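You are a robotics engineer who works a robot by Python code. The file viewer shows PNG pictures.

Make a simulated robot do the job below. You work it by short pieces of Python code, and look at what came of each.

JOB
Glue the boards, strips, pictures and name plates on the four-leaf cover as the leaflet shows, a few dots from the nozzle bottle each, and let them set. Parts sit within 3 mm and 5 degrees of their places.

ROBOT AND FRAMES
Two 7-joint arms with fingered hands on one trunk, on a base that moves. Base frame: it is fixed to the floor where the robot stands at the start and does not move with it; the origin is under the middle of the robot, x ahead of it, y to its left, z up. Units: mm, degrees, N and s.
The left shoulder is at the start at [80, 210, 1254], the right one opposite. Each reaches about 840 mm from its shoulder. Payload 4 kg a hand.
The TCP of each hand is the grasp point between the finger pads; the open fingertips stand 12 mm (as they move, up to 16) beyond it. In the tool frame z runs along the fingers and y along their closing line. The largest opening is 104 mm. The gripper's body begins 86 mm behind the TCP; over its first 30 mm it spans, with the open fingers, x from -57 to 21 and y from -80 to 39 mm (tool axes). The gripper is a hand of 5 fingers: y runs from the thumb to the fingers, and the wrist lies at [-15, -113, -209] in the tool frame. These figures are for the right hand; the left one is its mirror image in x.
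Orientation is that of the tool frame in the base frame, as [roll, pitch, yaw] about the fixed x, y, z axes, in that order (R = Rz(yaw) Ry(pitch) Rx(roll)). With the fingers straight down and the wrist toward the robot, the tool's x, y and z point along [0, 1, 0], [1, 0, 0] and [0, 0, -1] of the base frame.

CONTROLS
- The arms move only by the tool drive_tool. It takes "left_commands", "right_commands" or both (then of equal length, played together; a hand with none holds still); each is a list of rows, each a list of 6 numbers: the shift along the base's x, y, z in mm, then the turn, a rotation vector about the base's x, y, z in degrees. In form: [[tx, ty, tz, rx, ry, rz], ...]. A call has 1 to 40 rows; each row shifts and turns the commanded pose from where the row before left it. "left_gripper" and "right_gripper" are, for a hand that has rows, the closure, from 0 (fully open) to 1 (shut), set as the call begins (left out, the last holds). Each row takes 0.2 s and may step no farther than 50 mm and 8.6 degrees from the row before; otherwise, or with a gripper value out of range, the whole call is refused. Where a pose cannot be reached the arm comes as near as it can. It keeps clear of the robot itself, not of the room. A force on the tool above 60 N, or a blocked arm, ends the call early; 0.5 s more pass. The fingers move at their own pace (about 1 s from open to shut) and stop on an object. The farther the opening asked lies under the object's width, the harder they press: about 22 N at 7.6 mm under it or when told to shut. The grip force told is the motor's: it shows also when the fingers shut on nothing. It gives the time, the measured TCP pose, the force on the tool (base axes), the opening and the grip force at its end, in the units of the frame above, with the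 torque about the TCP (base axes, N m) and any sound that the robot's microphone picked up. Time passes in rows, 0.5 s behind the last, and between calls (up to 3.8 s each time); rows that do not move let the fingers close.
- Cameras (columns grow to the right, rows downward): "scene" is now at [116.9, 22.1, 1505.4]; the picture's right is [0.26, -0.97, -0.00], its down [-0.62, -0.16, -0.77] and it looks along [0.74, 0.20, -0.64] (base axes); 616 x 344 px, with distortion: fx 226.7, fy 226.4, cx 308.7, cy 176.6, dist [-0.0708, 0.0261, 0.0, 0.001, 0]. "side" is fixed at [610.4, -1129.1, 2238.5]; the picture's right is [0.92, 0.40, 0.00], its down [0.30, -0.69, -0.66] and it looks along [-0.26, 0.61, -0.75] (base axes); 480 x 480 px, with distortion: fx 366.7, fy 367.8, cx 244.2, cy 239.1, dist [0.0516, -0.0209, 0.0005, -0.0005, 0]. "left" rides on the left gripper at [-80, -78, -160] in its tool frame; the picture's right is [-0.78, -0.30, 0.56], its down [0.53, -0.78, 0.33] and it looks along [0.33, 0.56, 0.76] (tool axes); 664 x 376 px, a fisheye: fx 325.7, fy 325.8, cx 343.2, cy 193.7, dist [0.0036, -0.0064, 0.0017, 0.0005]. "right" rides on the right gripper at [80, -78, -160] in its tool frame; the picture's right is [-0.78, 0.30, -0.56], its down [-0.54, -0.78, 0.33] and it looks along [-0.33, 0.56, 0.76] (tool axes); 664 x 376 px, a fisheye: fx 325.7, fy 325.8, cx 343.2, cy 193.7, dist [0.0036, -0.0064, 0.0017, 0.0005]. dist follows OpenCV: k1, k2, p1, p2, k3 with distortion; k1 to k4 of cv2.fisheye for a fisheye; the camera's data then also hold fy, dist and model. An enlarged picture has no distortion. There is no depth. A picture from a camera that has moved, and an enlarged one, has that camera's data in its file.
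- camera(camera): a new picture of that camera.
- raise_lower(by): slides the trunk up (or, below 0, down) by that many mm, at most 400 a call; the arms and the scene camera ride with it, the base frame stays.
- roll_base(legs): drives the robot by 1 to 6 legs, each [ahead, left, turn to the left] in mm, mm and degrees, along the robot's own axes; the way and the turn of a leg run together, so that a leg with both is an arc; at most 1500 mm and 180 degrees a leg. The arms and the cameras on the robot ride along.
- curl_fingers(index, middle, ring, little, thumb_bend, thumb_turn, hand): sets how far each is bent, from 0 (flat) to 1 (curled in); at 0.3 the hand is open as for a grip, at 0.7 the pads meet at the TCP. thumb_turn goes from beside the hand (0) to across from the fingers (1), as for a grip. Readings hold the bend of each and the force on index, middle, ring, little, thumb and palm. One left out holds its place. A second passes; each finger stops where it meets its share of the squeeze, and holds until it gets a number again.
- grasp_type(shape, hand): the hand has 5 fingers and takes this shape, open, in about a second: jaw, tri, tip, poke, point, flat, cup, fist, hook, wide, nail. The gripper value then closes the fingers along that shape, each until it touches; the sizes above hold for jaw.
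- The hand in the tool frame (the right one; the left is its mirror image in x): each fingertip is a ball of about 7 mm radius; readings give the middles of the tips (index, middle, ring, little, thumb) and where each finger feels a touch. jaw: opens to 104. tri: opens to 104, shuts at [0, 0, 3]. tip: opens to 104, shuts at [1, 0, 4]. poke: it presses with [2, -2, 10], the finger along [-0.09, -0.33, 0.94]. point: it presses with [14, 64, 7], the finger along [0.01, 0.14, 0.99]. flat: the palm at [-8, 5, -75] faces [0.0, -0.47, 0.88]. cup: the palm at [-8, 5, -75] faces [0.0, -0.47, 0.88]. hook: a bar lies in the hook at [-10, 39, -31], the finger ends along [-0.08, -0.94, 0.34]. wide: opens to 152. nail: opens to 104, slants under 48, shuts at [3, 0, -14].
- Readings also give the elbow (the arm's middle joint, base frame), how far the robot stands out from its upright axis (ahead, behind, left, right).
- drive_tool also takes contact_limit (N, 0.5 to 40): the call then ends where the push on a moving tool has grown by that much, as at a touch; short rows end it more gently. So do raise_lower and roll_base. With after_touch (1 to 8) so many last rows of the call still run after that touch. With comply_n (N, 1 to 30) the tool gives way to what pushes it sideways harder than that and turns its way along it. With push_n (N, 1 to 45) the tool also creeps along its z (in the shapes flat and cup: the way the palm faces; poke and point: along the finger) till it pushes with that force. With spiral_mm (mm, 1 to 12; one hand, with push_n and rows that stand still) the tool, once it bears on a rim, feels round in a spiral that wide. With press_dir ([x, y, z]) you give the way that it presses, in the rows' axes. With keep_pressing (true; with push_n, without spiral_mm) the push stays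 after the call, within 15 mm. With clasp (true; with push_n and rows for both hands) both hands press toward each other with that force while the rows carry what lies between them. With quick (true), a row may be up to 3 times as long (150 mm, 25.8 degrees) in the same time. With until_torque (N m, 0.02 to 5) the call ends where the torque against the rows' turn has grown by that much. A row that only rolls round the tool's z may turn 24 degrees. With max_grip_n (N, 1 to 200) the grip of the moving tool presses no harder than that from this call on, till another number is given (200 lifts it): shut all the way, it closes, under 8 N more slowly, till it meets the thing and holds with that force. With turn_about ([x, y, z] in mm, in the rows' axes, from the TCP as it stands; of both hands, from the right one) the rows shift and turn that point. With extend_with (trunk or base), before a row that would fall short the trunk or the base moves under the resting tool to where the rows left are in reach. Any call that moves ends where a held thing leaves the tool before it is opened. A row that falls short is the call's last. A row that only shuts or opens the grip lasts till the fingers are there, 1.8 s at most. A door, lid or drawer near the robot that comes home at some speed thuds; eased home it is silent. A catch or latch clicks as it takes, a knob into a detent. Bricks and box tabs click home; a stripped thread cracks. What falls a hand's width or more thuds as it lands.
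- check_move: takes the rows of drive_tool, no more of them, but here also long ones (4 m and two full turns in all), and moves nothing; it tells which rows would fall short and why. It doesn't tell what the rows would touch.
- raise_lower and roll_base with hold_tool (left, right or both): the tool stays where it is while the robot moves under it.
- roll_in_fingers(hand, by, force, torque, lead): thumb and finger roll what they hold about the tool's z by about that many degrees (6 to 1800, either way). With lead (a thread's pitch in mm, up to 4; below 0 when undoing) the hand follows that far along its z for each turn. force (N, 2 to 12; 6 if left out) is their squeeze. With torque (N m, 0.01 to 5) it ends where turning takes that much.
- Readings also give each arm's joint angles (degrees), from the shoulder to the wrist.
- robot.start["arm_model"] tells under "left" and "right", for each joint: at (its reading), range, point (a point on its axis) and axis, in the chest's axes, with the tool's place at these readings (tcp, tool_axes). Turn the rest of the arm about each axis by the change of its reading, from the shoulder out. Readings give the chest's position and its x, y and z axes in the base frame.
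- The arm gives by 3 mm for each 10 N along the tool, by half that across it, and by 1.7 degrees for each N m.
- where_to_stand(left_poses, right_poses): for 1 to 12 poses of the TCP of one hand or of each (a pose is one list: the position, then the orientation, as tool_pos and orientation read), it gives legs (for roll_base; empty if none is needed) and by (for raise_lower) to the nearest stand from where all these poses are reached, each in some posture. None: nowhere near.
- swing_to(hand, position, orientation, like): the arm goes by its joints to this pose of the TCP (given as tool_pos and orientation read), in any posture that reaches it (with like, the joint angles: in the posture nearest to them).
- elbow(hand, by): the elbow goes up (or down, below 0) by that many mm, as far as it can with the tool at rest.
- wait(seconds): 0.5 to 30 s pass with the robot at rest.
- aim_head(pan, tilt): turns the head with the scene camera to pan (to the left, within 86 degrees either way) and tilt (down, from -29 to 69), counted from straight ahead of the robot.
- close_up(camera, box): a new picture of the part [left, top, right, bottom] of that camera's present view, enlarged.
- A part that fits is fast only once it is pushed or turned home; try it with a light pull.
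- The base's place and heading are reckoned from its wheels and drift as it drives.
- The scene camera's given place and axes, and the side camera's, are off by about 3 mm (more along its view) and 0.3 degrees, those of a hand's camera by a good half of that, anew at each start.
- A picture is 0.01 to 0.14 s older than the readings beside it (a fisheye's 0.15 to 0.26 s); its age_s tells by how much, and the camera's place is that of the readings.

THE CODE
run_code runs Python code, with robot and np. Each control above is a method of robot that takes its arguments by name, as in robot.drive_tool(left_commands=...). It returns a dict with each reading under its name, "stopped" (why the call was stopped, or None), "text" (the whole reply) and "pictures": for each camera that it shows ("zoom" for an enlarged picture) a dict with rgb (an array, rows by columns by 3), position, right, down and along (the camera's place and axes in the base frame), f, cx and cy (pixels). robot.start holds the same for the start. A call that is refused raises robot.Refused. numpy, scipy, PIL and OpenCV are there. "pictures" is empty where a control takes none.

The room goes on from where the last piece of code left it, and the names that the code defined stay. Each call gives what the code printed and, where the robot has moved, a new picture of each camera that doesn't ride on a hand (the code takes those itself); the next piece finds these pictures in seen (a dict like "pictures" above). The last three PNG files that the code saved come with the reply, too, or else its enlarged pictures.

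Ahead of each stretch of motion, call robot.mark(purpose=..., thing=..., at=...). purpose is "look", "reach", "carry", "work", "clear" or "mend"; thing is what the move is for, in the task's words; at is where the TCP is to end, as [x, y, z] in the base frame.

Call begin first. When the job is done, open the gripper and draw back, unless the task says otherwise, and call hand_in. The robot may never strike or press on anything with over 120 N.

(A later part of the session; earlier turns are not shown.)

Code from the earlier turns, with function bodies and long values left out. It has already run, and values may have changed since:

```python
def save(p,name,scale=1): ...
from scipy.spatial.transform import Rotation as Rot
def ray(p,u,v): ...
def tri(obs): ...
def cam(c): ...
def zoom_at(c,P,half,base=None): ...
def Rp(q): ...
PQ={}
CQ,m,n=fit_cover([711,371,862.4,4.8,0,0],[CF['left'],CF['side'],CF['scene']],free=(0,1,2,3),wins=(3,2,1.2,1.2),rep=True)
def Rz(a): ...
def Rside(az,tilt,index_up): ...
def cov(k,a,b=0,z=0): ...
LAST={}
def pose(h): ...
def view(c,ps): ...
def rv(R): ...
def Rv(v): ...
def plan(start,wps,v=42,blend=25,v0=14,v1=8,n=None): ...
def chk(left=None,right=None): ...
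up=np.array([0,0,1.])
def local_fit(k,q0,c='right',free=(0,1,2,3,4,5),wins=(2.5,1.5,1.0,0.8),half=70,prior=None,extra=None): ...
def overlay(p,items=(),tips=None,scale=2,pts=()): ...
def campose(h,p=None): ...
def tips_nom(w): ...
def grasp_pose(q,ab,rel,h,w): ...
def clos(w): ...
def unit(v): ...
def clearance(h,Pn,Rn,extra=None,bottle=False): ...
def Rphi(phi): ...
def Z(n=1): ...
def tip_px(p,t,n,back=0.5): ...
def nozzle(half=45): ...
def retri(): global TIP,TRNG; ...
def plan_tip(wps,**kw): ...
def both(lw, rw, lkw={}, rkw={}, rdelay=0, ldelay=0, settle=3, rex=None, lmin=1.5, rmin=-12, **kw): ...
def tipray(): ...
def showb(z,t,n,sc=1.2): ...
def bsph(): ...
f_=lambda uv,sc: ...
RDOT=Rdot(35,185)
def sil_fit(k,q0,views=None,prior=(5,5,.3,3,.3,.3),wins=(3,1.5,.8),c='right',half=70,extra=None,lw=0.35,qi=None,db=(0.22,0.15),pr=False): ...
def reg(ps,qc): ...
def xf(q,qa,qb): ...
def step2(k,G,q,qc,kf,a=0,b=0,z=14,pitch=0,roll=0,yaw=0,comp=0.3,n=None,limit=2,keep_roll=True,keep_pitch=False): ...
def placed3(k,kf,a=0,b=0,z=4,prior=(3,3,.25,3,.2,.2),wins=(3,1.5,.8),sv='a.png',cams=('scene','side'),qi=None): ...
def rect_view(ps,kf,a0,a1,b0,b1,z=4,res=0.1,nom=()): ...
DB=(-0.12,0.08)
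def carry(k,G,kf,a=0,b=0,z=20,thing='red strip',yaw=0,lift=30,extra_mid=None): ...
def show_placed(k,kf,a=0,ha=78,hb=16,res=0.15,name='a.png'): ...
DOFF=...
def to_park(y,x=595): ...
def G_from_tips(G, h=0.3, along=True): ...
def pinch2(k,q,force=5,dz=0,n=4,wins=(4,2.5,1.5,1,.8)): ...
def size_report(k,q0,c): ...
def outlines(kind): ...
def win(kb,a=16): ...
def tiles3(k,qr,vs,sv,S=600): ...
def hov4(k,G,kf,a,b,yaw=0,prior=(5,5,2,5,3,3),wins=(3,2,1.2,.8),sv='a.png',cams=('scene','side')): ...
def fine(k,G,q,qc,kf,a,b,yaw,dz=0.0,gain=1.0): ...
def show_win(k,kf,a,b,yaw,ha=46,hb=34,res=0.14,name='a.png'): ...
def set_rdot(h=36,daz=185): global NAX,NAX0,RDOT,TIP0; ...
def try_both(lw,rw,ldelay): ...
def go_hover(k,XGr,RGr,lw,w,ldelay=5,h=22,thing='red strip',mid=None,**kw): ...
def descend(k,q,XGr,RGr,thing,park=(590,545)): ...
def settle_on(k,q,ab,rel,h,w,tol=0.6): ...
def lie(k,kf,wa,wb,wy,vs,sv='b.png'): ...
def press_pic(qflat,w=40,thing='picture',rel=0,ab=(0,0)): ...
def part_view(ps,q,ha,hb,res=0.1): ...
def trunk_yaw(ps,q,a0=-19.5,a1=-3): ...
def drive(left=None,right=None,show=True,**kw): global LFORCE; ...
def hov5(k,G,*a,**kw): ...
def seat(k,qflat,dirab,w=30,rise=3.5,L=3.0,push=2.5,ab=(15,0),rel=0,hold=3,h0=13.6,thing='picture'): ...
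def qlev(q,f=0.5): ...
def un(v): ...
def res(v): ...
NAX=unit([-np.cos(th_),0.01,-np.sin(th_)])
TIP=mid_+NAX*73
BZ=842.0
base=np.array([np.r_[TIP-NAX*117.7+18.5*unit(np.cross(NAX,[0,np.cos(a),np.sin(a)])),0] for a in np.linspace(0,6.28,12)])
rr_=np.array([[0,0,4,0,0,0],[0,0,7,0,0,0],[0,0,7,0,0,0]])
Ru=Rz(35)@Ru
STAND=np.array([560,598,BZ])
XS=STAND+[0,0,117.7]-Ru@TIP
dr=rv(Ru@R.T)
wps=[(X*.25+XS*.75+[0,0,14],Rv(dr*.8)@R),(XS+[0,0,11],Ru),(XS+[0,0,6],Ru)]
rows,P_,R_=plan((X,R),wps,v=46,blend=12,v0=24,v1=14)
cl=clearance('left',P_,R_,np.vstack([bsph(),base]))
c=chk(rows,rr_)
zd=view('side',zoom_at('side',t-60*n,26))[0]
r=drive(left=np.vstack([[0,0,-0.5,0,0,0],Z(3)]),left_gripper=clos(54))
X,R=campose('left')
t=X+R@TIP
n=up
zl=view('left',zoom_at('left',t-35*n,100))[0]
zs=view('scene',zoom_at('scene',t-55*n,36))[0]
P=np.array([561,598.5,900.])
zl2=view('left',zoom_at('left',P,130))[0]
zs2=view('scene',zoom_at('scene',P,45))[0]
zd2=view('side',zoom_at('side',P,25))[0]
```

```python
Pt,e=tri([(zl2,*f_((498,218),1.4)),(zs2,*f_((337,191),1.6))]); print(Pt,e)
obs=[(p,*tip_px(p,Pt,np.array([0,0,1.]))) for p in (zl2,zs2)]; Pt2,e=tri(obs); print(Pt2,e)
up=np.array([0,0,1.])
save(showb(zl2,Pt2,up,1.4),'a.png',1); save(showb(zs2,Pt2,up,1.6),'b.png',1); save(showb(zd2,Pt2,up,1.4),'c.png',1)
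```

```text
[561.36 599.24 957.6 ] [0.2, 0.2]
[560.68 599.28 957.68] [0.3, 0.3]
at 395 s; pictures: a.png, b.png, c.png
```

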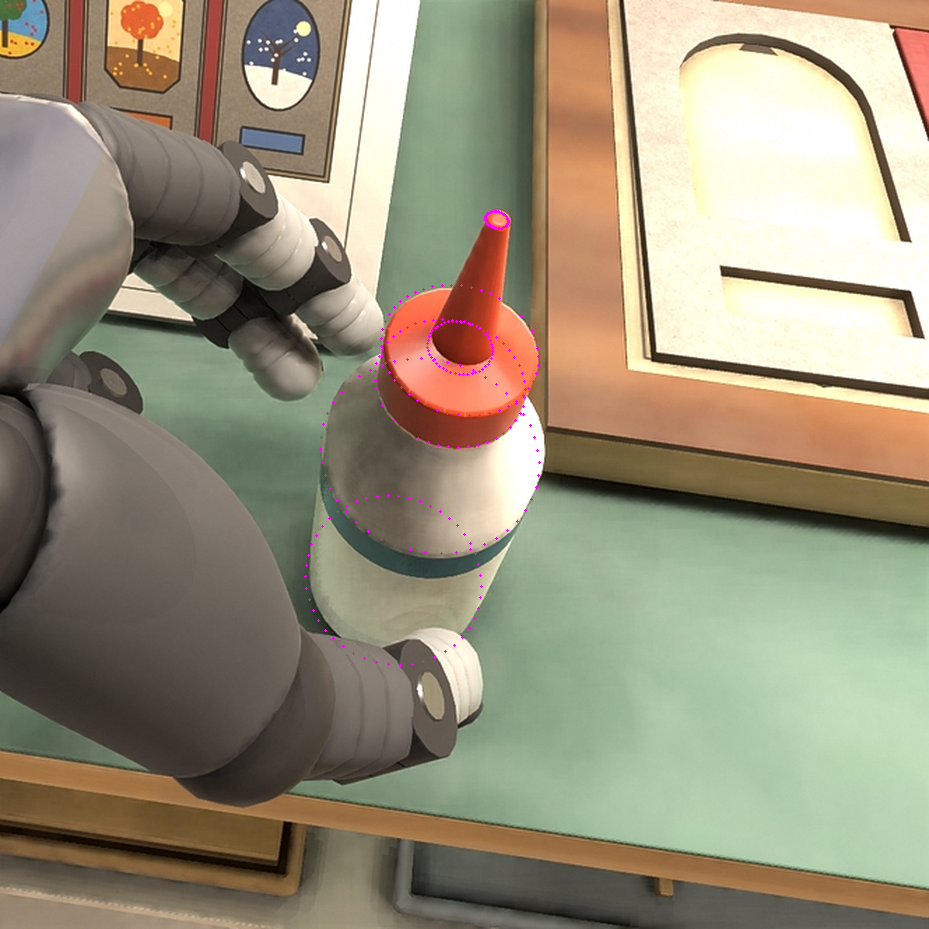

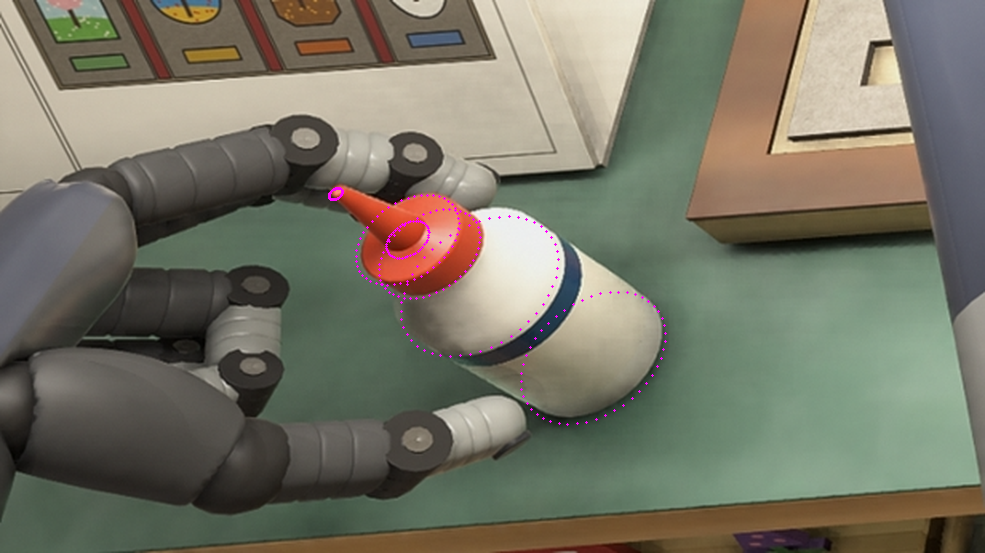

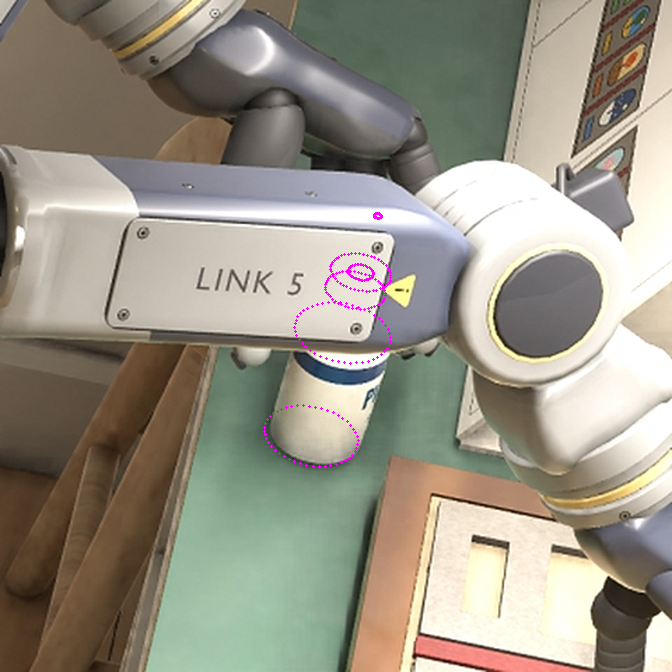

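```python
s=cam('scene'); d=view('side',zoom_at('side',np.array([450,560,900.]),110))[0]
save(s['rgb'],'a.png',2); save(d['rgb'],'b.png',2)
print({k:v for k,v in LAST.items() if 'elbow' in k or 'joint' in k or 'chest' in k})
BP=np.array([561.3,599.1,958.6]); g=np.array([0,-0.6,2.9])
X,R=campose('left'); print(X)
for az in (-10,-25,-40,-55):
  for th in (16,):
    Rg=Rside(az,th,True); Xg=BP-[0,0,76]-Rg@g
    rows,Pn,Rn=plan((X,R),[(Xg,Rg)],v=30)
    print(az,th,Xg,len(rows),clearance('left',Pn,Rn),chk(rows)[:200])
```

```text
{'left_joint angles': [-9.7, 22.2, 69.0, 90.8, 32.6, -96.9, -30.2], 'left_elbow': [343.6, 390.5, 972.9], 'right_joint angles': [-73.6, 66.7, 87.8, 64.0, -88.3, -47.0, 32.9], 'right_elbow': [342.4, 268.8, 1136.7], 'chest position': [233.8, 166.3, 1254.3], 'chest axes': [[0.9404, 0.3401, -0.0022], [-0.3401, 0.9404, -0.0014], [0.0016, 0.0021, 1.0]], "left joints allow a turn about the tool's z of": [150.0, -110.0], "right joints allow a turn about the tool's z of": [60.0, -140.0]}
[555.43 609.64 886.43]
-10 16 [558.66 600.17 883.4 ] 13 {'bench': (2, 13, 6)} every row is in reach
left fingertips at the last pose, as now bent (base frame): [[572.0, 632.0, 889.0], [567.0, 633.0, 872.0], [499.0, 603.0, 874.0], [490.0, 604.0, 865.0], [556.0, 564.0, 881.0]]
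-25 16 [559.03 600.82 883.4 ] 10 {'bench': (0, 10, 6)} every row is in reach
left fingertips at the last pose, as now bent (base frame): [[580.0, 629.0, 890.0], [576.0, 631.0, 873.0], [502.0, 620.0, 874.0], [494.0, 623.0, 866.0], [547.0, 567.0, 882.0]]
-40 16 [559.55 601.35 883.4 ] 9 {'bench': (0, 9, 6)} every row is in reach
left fingertips at the last pose, as now bent (base frame): [[587.0, 623.0, 889.0], [583.0, 626.0, 873.0], [509.0, 635.0, 874.0], [502.0, 639.0, 865.0], [539.0, 571.0, 882.0]]
-55 16 [560.19 601.73 883.4 ] 8 {'bench': (0, 8, 6), 'leaflet': (27, 8, 4)} every row is in reach
left fingertips at the last pose, as now bent (base frame): [[592.0, 616.0, 889.0], [590.0, 620.0, 873.0], [521.0, 647.0, 874.0], [515.0, 654.0, 865.0], [533.0, 578.0, 882.0]]
at 395 s; pictures: scene, side, a.png, b.png
```

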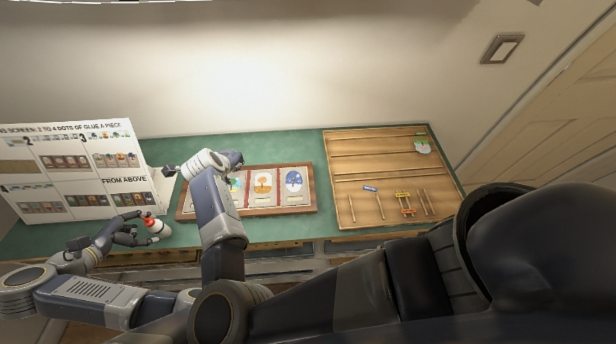

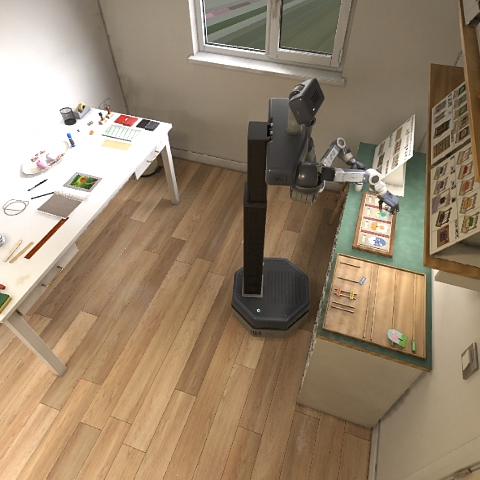

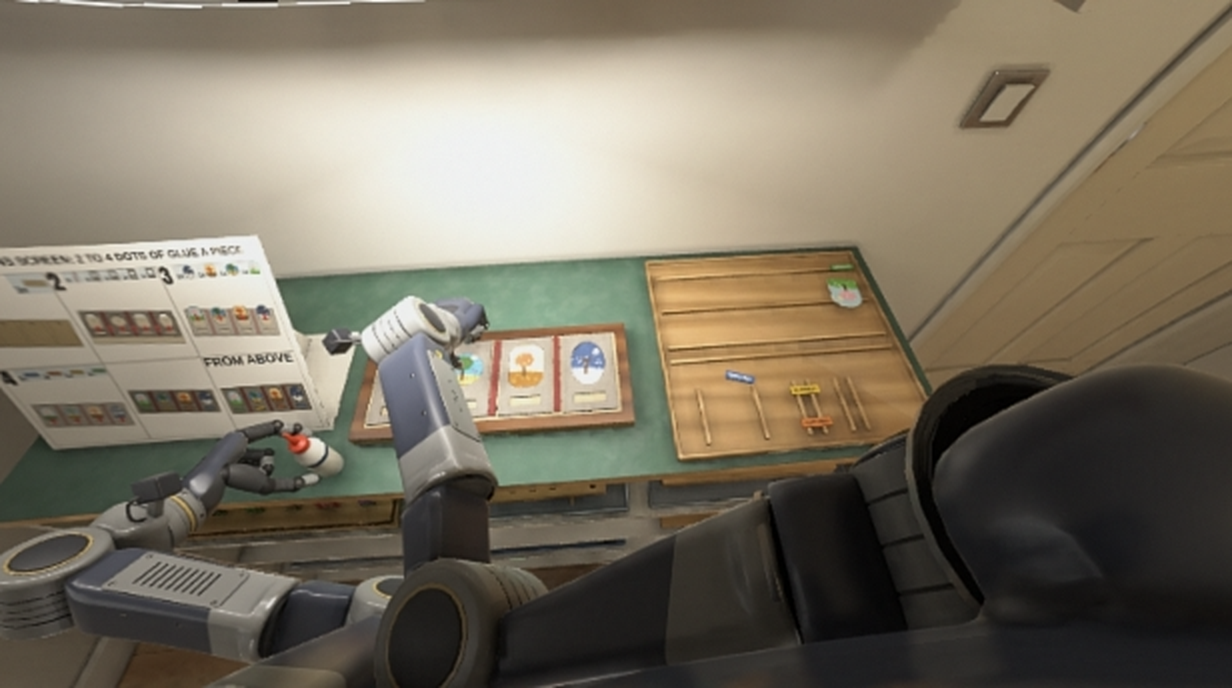

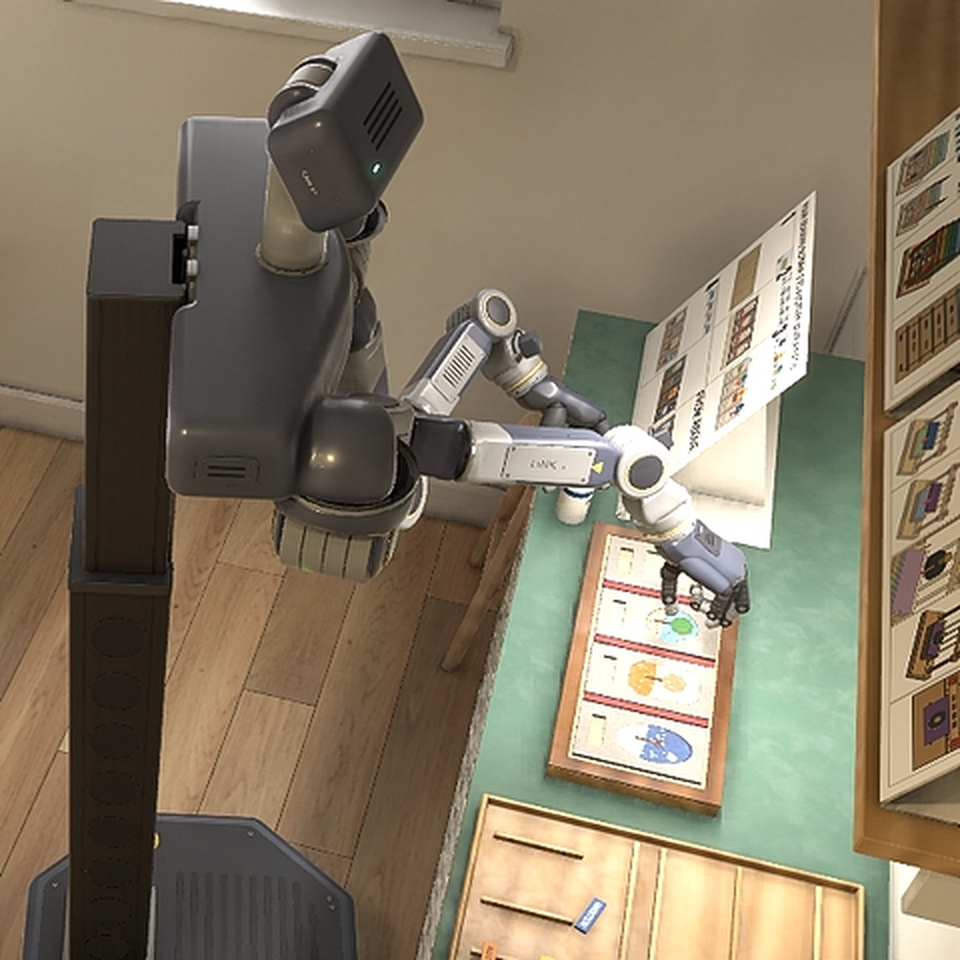

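```python
Rg=Rside(-10,17,True); Xg=BP-[0,0,75.5]-Rg@g
X,R=campose('left'); rows,Pn,Rn=plan((X,R),[(Xg,Rg)],v=30)
print(clearance('left',Pn,Rn))
# distance of the tips from the bottle's axis on the way
T=np.array([[-6,38,3],[11,38,4],[0,-38,2],[27,0,-36.]])
print(np.array([np.linalg.norm((T@r.T+x)[:,:2]-BP[:2],axis=1) for x,r in zip(Pn,Rn)]).min(0))
robot.mark(purpose='mend',thing='nozzle bottle',at=[float(v) for v in Xg])
r=drive(left=np.vstack([rows,Z(3)]),left_gripper=clos(60))
X,R=campose('left'); z=view('left',zoom_at('left',BP-[0,0,50],130))[0]; o,d=ray(z,*tip_px(z,BP,up)); print(X,(BP-X)@R,(o+d*np.linalg.norm(BP-o)-X)@R,(o+d*np.linalg.norm(BP-o)))
save(showb(z,BP,up,1.4),'a.png',1); save(showb(view('scene',zoom_at('scene',BP-[0,0,50],45))[0],BP,up,1.6),'b.png',1)
```

```text
{'bench': (3, 13, 6)}
[38.39 38.66 35.87 45.1 ]
t=399.2 stop=None
 l [560.0, 599.6, 883.5] [-179.7, 73.1, 170.2] F[0.4, 0.7, -0.3] w=58.6 gf=0.1 ff=[0.0, 0.0, 0.0, 0.0, 0.0, 0.1] q=[11, -22, 13, 98, 94, -15, -13]
 r [732.7, 419.3, 894.1] [177.9, 0.3, 94.7] F[-0.1, -0.2, -0.1] w=30.7 gf=0.0 ff=[0.0, 0.1, 0.0, 0.0, 0.0, 0.0] q=[-74, 67, 88, 64, -88, -47, 33]
 left_mean force: [0.06, -0.01, -0.18] | right_mean force: [0.08, 0.3, -0.22] | left joints allow a turn about the tool's z of: [0.0, 0.0]
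[559.71 599.8  883.1 ] [-72.69  -0.58 -20.47] [-70.15  -0.77 -20.51] [560.49 599.04 956.18]
at 399 s; pictures: scene, side, a.png, b.png
```

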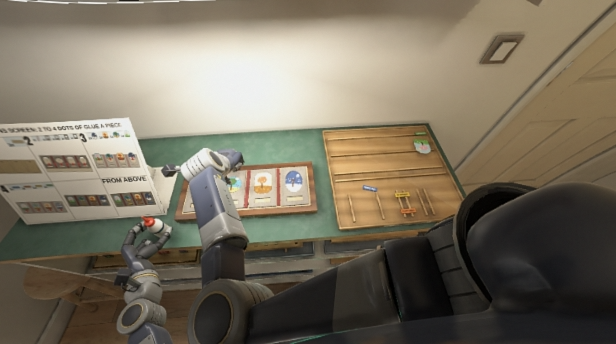

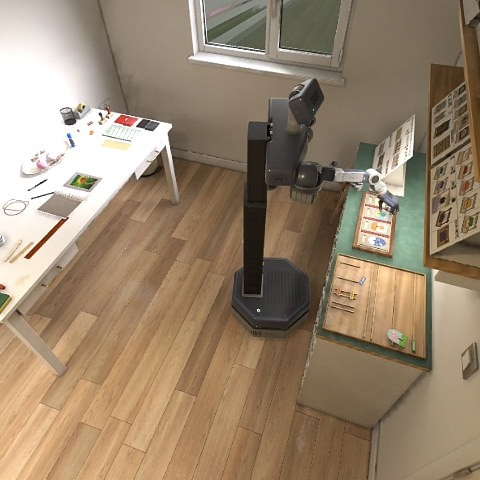

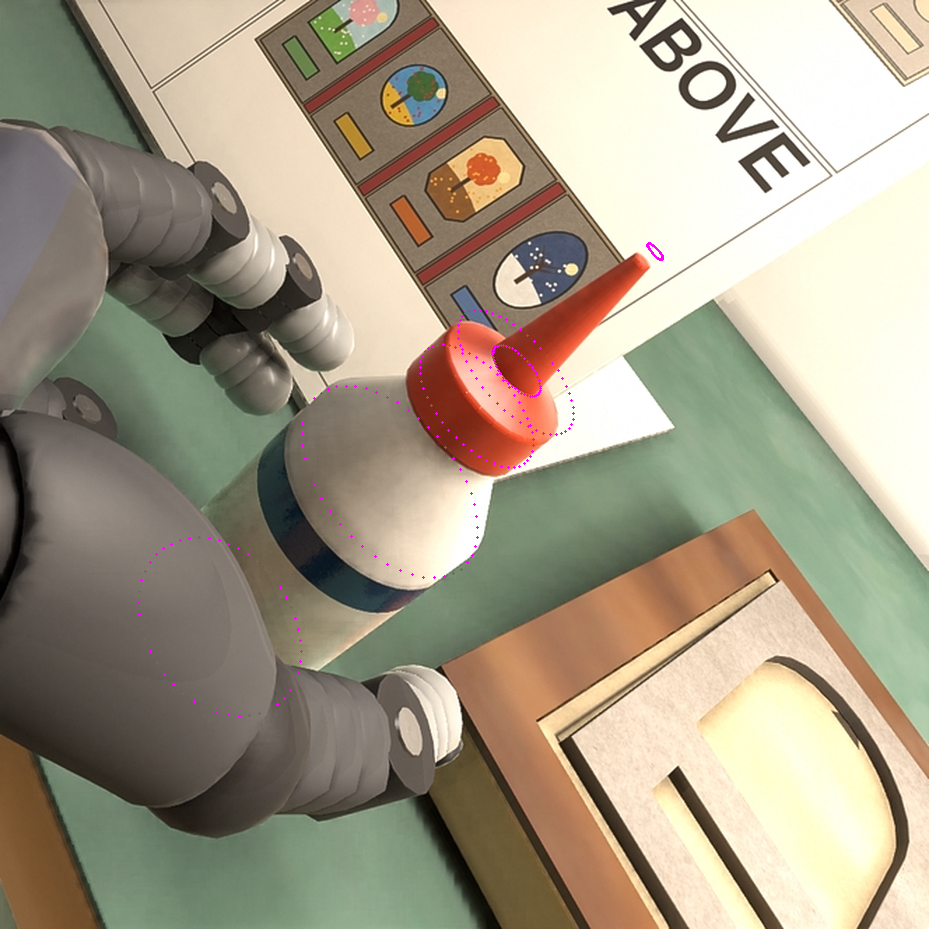

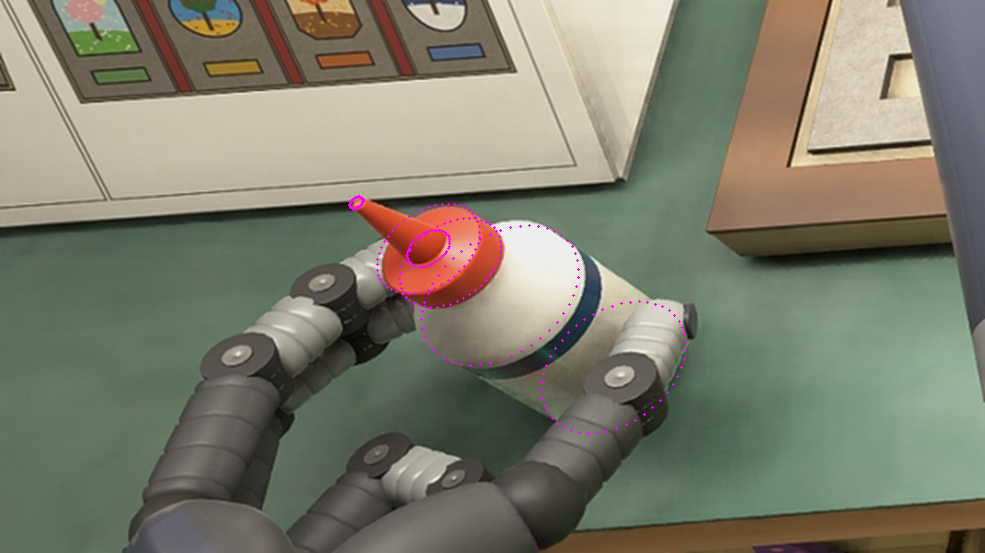

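```python
zs3=view('scene',zoom_at('scene',BP,20))[0]
for ps in ((zl2,z),(z,zs3),(zl2,z,zs3)):
    P2,e=tri([(p,*tip_px(p,BP,up)) for p in ps]); print(P2,e,(P2-X)@R,(P2-[0,0,76]-X)@R)
print(X,pose('left')[0])
```

```text
[561.69 599.24 955.95] [0.3, 0.3] [-70.26  -0.38 -19.35] [ 2.42 -0.21  2.87]
[561.9  600.08 956.03] [0.6, 0.6] [-70.36   0.5  -19.32] [2.32 0.67 2.91]
[561.44 599.5  956.47] [0.4, 0.6, 0.8] [-70.67  -0.16 -19.78] [2.01 0.01 2.44]
[559.71 599.8  883.1 ] [560.  599.6 883.5]
at 399 s; pictures: 3002_zoom.png
```

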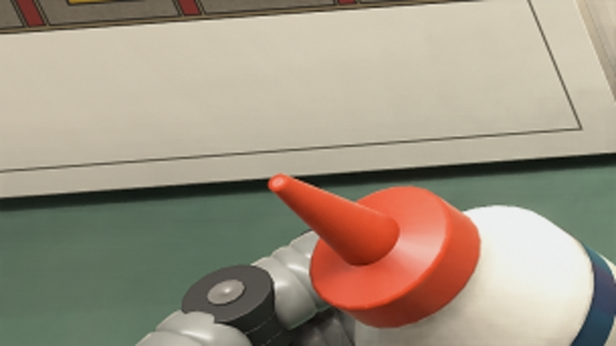

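```python
BP=np.array([561.7,599.3,956.0])
robot.mark(purpose='mend',thing='nozzle bottle',at=[559.7,599.8,881.0])
r=drive(left=np.vstack([[0.1,0,-2.2,0,0,0],Z(9)]),left_gripper=1.0,max_grip_n=7)
print({k:v for k,v in LAST.items() if k.startswith('left') and ('touch' in k or 'tips' in k)})
X,R=campose('left'); zs=[view(c,zoom_at(c,BP,h))[0] for c,h in(('left',45),('scene',20))]; obs=[(p,*tip_px(p,BP,up)) for p in zs]; P2,e=tri(obs); o,d=ray(*obs[0]); print(P2,e,(P2-X)@R,np.linalg.norm(P2-o))
save(showb(view('left',zoom_at('left',BP-[0,0,50],130))[0],P2,up,1.4),'a.png',1)
```

```text
t=401.7 stop=None
 l [559.5, 599.8, 882.2] [-179.7, 73.2, 170.2] F[0.7, -0.1, 0.4] w=33.7 gf=6.7 ff=[2.8, 3.4, 0.1, 0.0, 6.1, 0.0] q=[12, -22, 12, 98, 95, -16, -14]
 r [732.7, 419.2, 894.1] [177.9, 0.3, 94.7] F[-0.9, -0.1, 0.8] w=30.7 gf=0.1 ff=[0.0, 0.0, 0.0, 0.0, 0.0, 0.1] q=[-74, 67, 88, 64, -88, -47, 33]
 left_mean force: [0.13, -0.02, 0.18] | left_touch: [[-8.2, 16.1, 2.2], [9.5, 15.6, 3.8], -, -, [-0.5, -21.3, 2.2]] | right_mean force: [-0.07, -0.07, 0.14] | left joints allow a turn about the tool's z of: [0.0, 0.0]
{'left_fingertips': [[-7.9, 20.3, 4.2], [8.4, 21.1, 4.1], [25.7, -7.3, -62.5], [36.0, -7.8, -68.3], [0.3, -26.9, 2.7]], 'left_touch': [[-8.2, 16.1, 2.2], [9.5, 15.6, 3.8], None, None, [-0.5, -21.3, 2.2]]}
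[561.41 600.64 956.4 ] [0.6, 0.6] [-71.16  -0.83 -18.61] 159.18616436285382
at 402 s; pictures: scene, side, a.png
```

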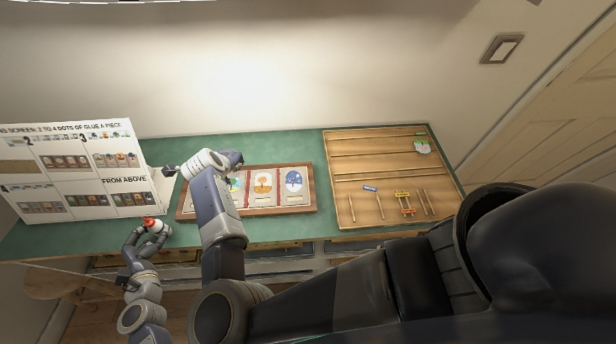

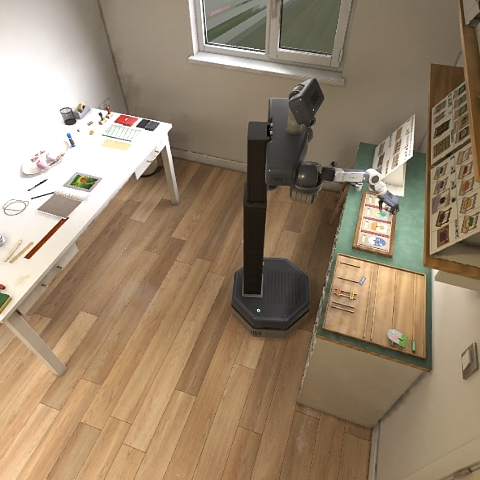

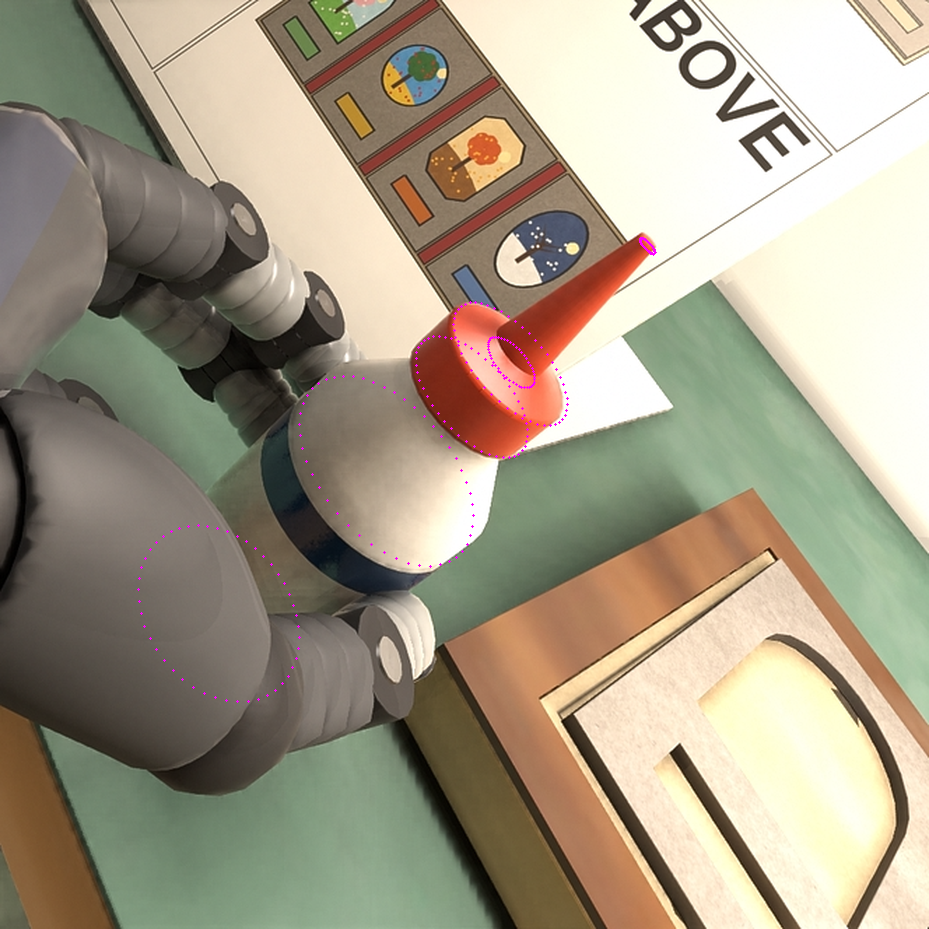

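```python
TRNG=np.linalg.norm(P2-o); TIP=(o+d*TRNG-X)@R; print(TIP); set_rdot(36,185)
```

```text
[-71.48  -0.35 -18.86]
theta 17.5 beta 31.0 [-11.77  -3.35   3.67]
at 402 s; pictures: none, as the robot has not moved
```

```python
k='p_arch'; q=PQ[k]
zs_=view('scene',zoom_at('scene',q[:3],28))[0]; zd_=view('side',zoom_at('side',q[:3],28))[0]
save(np.hstack([overlay(zs_,[(k,q,(0,255,0))],scale=720/346),overlay(zd_,[(k,q,(0,255,0))],scale=720/480)])[:720],'a.png') if False else None
save(overlay(zs_,[(k,q,(255,0,255))],scale=1.8),'a.png'); save(overlay(zd_,[(k,q,(255,0,255))],scale=1.6),'b.png')
V=np.array(outlines(k)[0][0]); print(V.min(0),V.max(0),len(V))
qf=np.r_[q[:3],179.3,0,0]
XGr,RGr=grasp_pose(qf,(-2.8,0),90,-0.3,62); print(XGr,Rot.from_matrix(RGr).as_euler('xyz',degrees=True),RGr)
tp=tips_nom(62); print(((tp@RGr.T+XGr)-q[:3])@Rp(q))
tp=tips_nom(48); print(((tp@RGr.T+XGr)-q[:3])@Rp(q))
print(win('b_arch'))
```

```text
[-39.25 -27.25] [39.23 27.25] 42
[ 897.51 -255.64  859.  ] [178.65   0.    -0.7 ] [[ 1.   -0.01 -0.  ]
 [-0.01 -1.   -0.02]
 [-0.    0.02 -1.  ]]
[[-15.49  36.63   0.42]
 [  2.05  38.39  -2.09]
 [  1.16 -38.48   1.03]]
[[-14.79  29.67   0.43]
 [  2.75  31.42  -2.08]
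 [  0.46 -31.52   1.02]]
(0, np.float64(15.908253529159182), np.float64(-0.34035626597483315), np.float64(0.8290666204142959))
at 402 s; pictures: a.png, b.png
```

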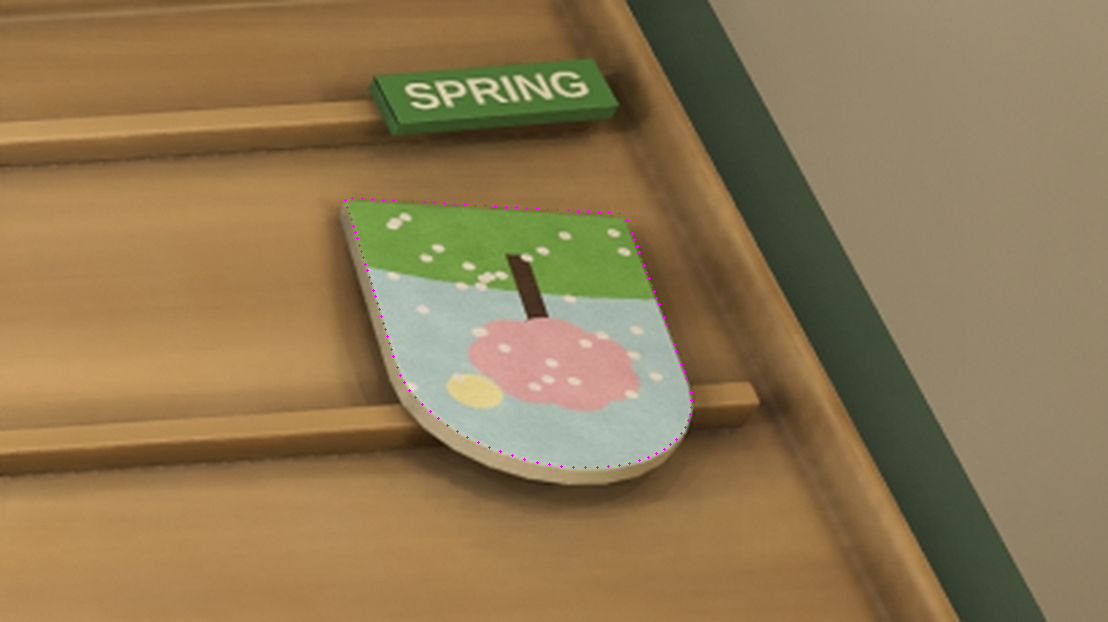

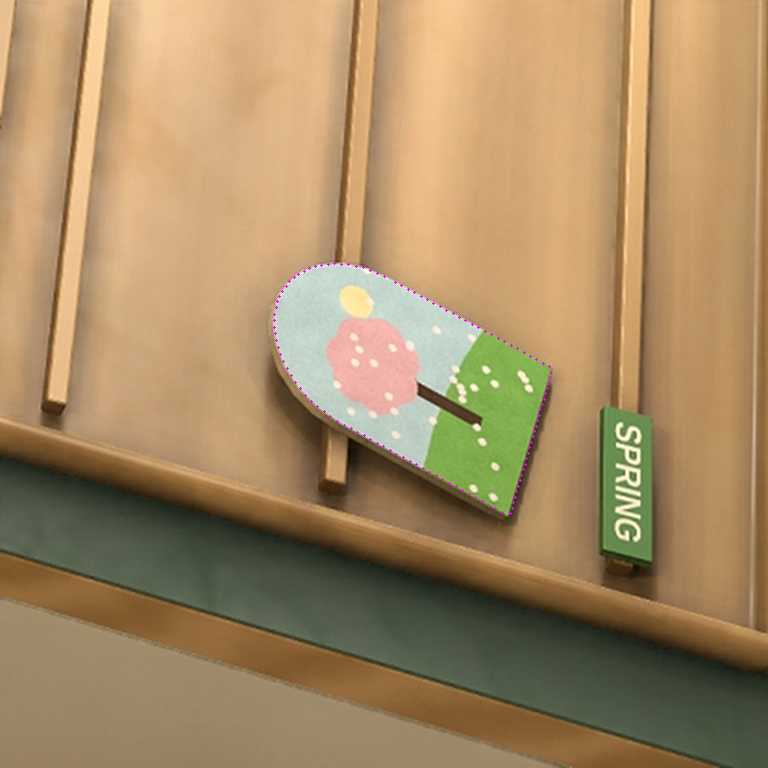

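```python
X,R=campose('left'); T0=X+R@TIP; print(T0, np.linalg.norm(rv(Rphi(-85)@R.T)),[round(np.linalg.norm(rv(Rphi(p)@R.T))) for p in range(-150,1,15)], (Rphi(-85)@NAX))
P=cov(0,34+DOFF,9,0)
lw=[(T0+[0,0,35],None),(T0+[15,-15,75],None),(np.array([610,540,1010.]),Rphi(-85)),(np.array([660,520,965.]),Rphi(-58)),(np.r_[P[:2]+[-20,0],P[2]+55],Rphi(-25)),(P+[0,0,30],RDOT),(P+[0,0,9],RDOT)]
lr,lP,lR=plan_tip(lw); print(len(lr),clearance('left',lP[3:],lR[3:],bsph())); print(chk(lr)[:300])
Xr,Rr=campose('right'); u=unit(np.r_[XGr[:2]-Xr[:2],0]); h=22
rw=[(Xr+u*10+[0,0,14],None),(Xr+u*60+[0,0,28],None),(XGr-u*60+[0,0,h+33],RGr),(XGr+[0,0,h+14],RGr),(XGr+[0,0,h],RGr)]
rr,rP,rR=plan((Xr,Rr),rw); print(len(rr),clearance('right',rP[2:],rR[2:])); print(chk(np.vstack([Z(2),lr]),rr)[:300])
print(np.c_[lP,np.array([r_@NAX for r_ in lR])])
```

```text
[561.35 601.14 956.77] 103.75826132203711 [46, 58, 71, 85, 99, 113, 128, 142, 156, 171, 175] [-0.27 -0.96  0.05]
33 {'bench': (27, 30, 19), 'cover': (3, 30, 19), 'leaflet': (-9, 20, 24)}
every row is in reach
left fingertips at the last pose, as now bent (base frame): [[777.0, 513.0, 919.0], [783.0, 509.0, 935.0], [718.0, 492.0, 969.0], [717.0, 489.0, 980.0], [754.0, 550.0, 940.0]]
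19 {'bench': (27, 17, 2), 'tray': (10, 17, 2), 'wall': (23, 17, 18)}
every row is in reach
left fingertips at the last pose, as now bent (base frame): [[777.0, 513.0, 919.0], [783.0, 509.0, 935.0], [718.0, 492.0, 969.0], [717.0, 489.0, 980.0], [754.0, 550.0, 940.0]]
right fingertips at the last pose, as now bent (base frame): [[906.0, -278.0, 877.0], [888.0, -278.0, 
[[ 558.64  601.86  882.89   -0.01    0.02    1.  ]
 [ 558.92  601.58  904.45   -0.01    0.02    1.  ]
 [ 565.91  594.6   937.14   -0.01    0.02    1.  ]
 [ 573.89  589.91  957.23    0.01   -0.05    1.  ]
 [ 574.59  594.3   956.9     0.03   -0.15    0.99]
 [ 575.71  598.63  957.29    0.05   -0.24    0.97]
 [ 577.26  602.8   958.39    0.05   -0.34    0.94]
 [ 579.25  606.72  960.16    0.06   -0.43    0.9 ]
 [ 581.68  610.3   962.56    0.06   -0.52    0.85]
 [ 584.54  613.46  965.55    0.05   -0.6     0.8 ]
 [ 587.83  616.13  969.07    0.03   -0.68    0.74]
 [ 591.53  618.23  973.06    0.01   -0.74    0.67]
 [ 595.62  619.7   977.45   -0.01   -0.8     0.59]
 [ 600.07  620.5   982.17   -0.04   -0.86    0.51]
 [ 604.86  620.56  987.14   -0.07   -0.9     0.43]
 [ 609.94  619.85  992.28   -0.11   -0.93    0.35]
 [ 615.29  618.35  997.51   -0.15   -0.95    0.26]
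 [ 620.87  616.04 1002.75   -0.2    -0.96    0.17]
 [ 626.95  612.84 1007.61   -0.25   -0.97    0.08]
 [ 637.89  607.91 1007.94   -0.29   -0.96   -0.01]
 [ 652.13  601.49 1004.84   -0.32   -0.94   -0.12]
 [ 666.3   594.18 1001.5    -0.35   -0.91   -0.22]
 [ 680.31  586.08  997.87   -0.38   -0.87   -0.32]
 [ 693.02  580.01  994.37   -0.4    -0.82   -0.41]
 [ 704.23  576.43  991.     -0.43   -0.76   -0.5 ]
 [ 715.17  572.32  987.1    -0.45   -0.68   -0.57]
 [ 725.89  567.58  982.56   -0.47   -0.6    -0.65]
 [ 736.37  562.3   977.33   -0.49   -0.51   -0.71]
 [ 744.98  555.98  972.53   -0.5    -0.42   -0.76]
 [ 750.91  548.42  968.7    -0.51   -0.32   -0.8 ]
 [ 756.36  540.52  964.2    -0.51   -0.21   -0.83]
 [ 761.04  533.24  959.32   -0.51   -0.11   -0.85]
 [ 764.15  528.17  947.3    -0.51   -0.05   -0.86]
 [ 764.23  528.02  934.56   -0.51   -0.04   -0.86]]
at 402 s; pictures: scene, side
```

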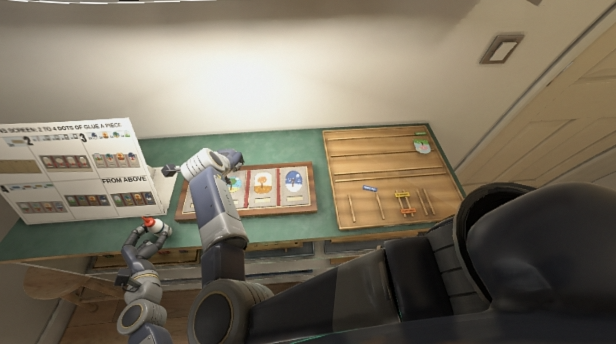

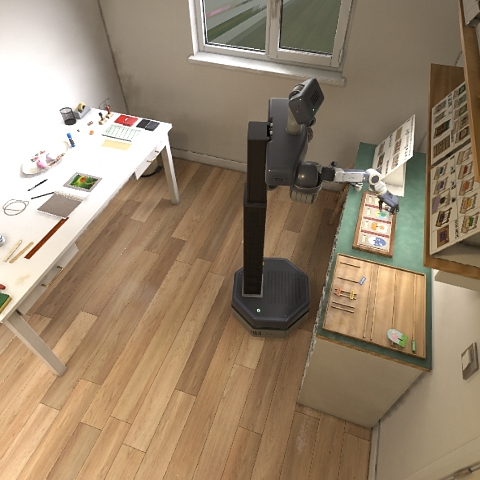

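```python
lw=[(T0+[0,0,35],None),(T0+[8,-20,72],None),(np.array([595,500,1005.]),Rphi(-88)),(np.array([655,475,962.]),Rphi(-58)),(np.r_[P[:2]+[-20,-18],P[2]+55],Rphi(-25)),(P+[0,0,30],RDOT),(P+[0,0,9],RDOT)]
lr,lP,lR=plan_tip(lw); c=clearance('left',lP[3:],lR[3:],bsph()); print(len(lr),c)
assert c.get('leaflet',(99,))[0]>=15
qf=np.r_[q[:3],178.3,0,0]; XGr,RGr=grasp_pose(qf,(-2.8,0),90,0.0,62)
rw=[(Xr+u*10+[0,0,14],None),(Xr+u*60+[0,0,28],None),(XGr-u*60+[0,0,h+33],RGr),(XGr+[0,0,h+14],RGr),(XGr+[0,0,h],RGr)]
robot.mark(purpose='reach',thing='spring picture',at=[float(v) for v in XGr+[0,0,h]])
r=both(lw,rw,ldelay=0,right_gripper=clos(62))
(q2,e,n),ps=local_fit(k,q,wins=(4,2.5,1.5,1,.8),prior=(5,5,1.5,3,1,1)); print(q2,e,n)
save(overlay(view('right',zoom_at('right',q[:3],130))[0],[(k,q2,(255,0,255))],scale=1.4),'a.png')
retri()
```

```text
33 {'bench': (27, 30, 19), 'cover': (3, 30, 19)}
L 36 {'bench': (27, 30, 19), 'cover': (3, 30, 19)}
R 22 {'bench': (28, 17, 2), 'tray': (11, 17, 2), 'wall': (21, 17, 18)}
t=409.9 stop=None
 l [765.5, 526.2, 933.1] [-120.5, -71.0, -25.6] F[0.2, -0.5, -1.3] w=32.9 gf=7.2 ff=[3.2, 3.2, 0.0, 0.0, 6.1, 0.0] q=[-16, 10, 17, 88, 40, -34, -143]
 r [896.2, -255.3, 880.9] [178.8, 0.0, -1.8] F[0.3, 0.4, 0.4] w=61.3 gf=0.1 ff=[0.0, 0.1, 0.0, 0.0, 0.1, 0.0] q=[13, 68, 80, 42, -104, -62, 70]
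 left_mean force: [-0.03, -0.07, -0.63] | left_touch: [[-8.4, 16.1, 2.0], [8.0, 16.9, 4.4], -, -, [-1.2, -20.6, 2.2]] | right_mean force: [0.16, 0.02, 0.18] | left joints allow a turn about the tool's z of: [150.0, -30.0] | right joints allow a turn about the tool's z of: [20.0, -140.0]
[ 893.92 -256.42  857.17  173.37   -7.94    2.23] 0.01 58
Traceback (most recent call last):
  File "code182", line 10, in <module>
    retri()
    ~~~~~^^
  File "code65", line 12, in retri
    X,R=campose('left'); P=X+R@TIP; zs=[view(c,zoom_at(c,P,h))[0] for c,h in(('left',45),('scene',20))]; obs=[(p,*tip_px(p,P,R@NAX)) for p in zs]; P2,e=tri(obs); o,d=ray(*obs[0]); rng=np.linalg.norm(P2-o); print('retri',(o+d*rng-X)@R,rng,e,'was',TIP,TRNG)
                                                                                                                  ~~~~~~^^^^^^^^^^^
  File "code49", line 6, in tip_px
    sel=(abs(P@e)<7*pxmm)&(P@d<8*pxmm)&(P@d>-18*pxmm); l=np.bincount(lab[yy[sel],xx[sel]]).argmax(); sel&=lab[yy,xx]==l; P=P[sel]; s=P@d
                                                         ~~~~~~~~~~~~~~~~~~~~~~~~~~~~~~~~~~~~~~~~^^
ValueError: attempt to get argmax of an empty sequence
at 410 s; pictures: scene, side, a.png
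```

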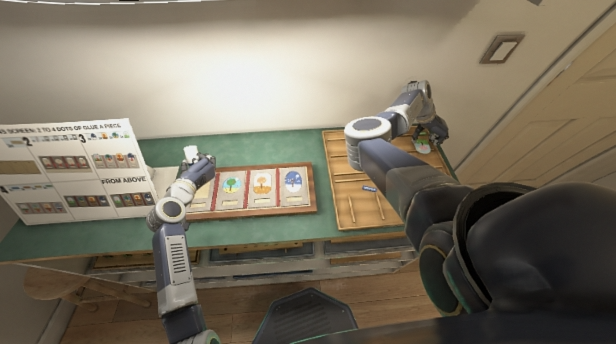

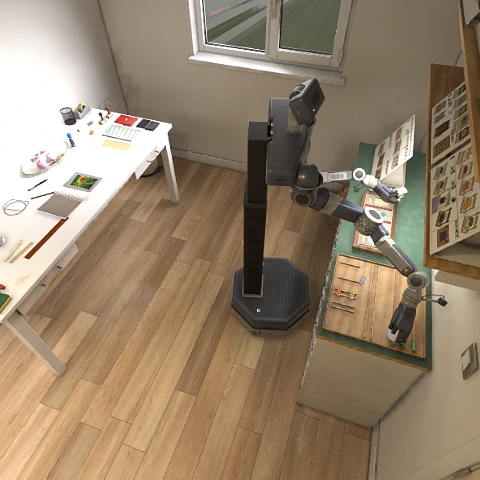

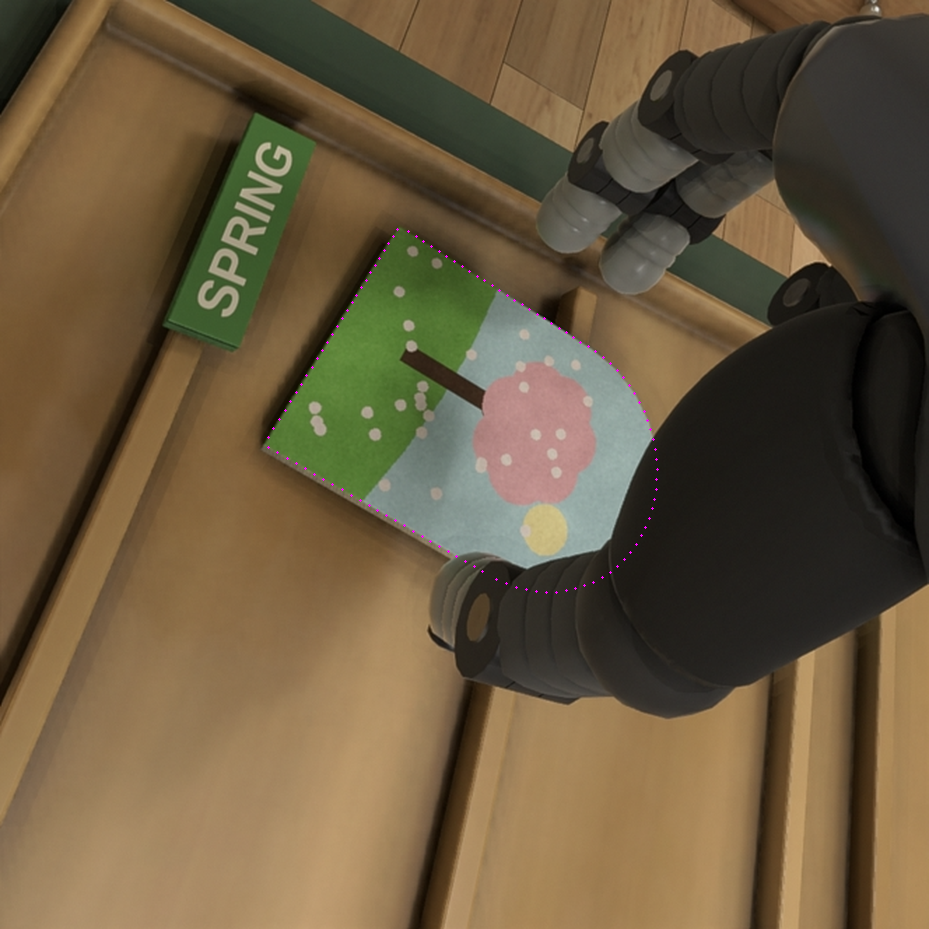

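```python
t,z=nozzle(55); print(t,TIP)
X,R=campose('left'); P=X+R@t; print((P-cov(0,0,0))@Rz(CQ[3]))
zd_=view('side',zoom_at('side',P,14))[0]
save(showb(z,P,R@NAX,1.0),'a.png'); save(showb(zd_,P,R@NAX,1.4),'b.png')
try:
    obs=[(p,*tip_px(p,P,R@NAX)) for p in (z,zd_)]; P2,e=tri(obs); print(P2-P,e,np.linalg.norm(P2-z['position']),TRNG)
except Exception as ex: print(ex)
for pr in ((5,5,1.5,3,1,1),(5,5,5,3,3,3)):
    (q3,e,n),ps=local_fit(k,q2,wins=(1.5,1,.8),prior=pr); print(q3,e,n)
print(sil_fit(k,q2,db=DB,prior=(5,5,3,3,2,2)))
print(campose('right')[0],pose('right')[0])
```

```text
[-71.71   1.43 -19.85] [-71.48  -0.35 -18.86]
[35.88  4.92  4.74]
attempt to get argmax of an empty sequence
[ 893.91 -256.41  857.2   173.38   -7.93    2.24] 0.01 58
[ 893.92 -256.39  857.24  173.39   -7.92    2.2 ] 0.01 58
(array([ 893.46, -257.7 ,  855.8 ,  173.59,   -7.52,    1.55]), 0.029, 132)
[ 897.17 -256.82  883.17] [ 896.2 -255.3  880.9]
at 410 s; pictures: a.png, b.png
```

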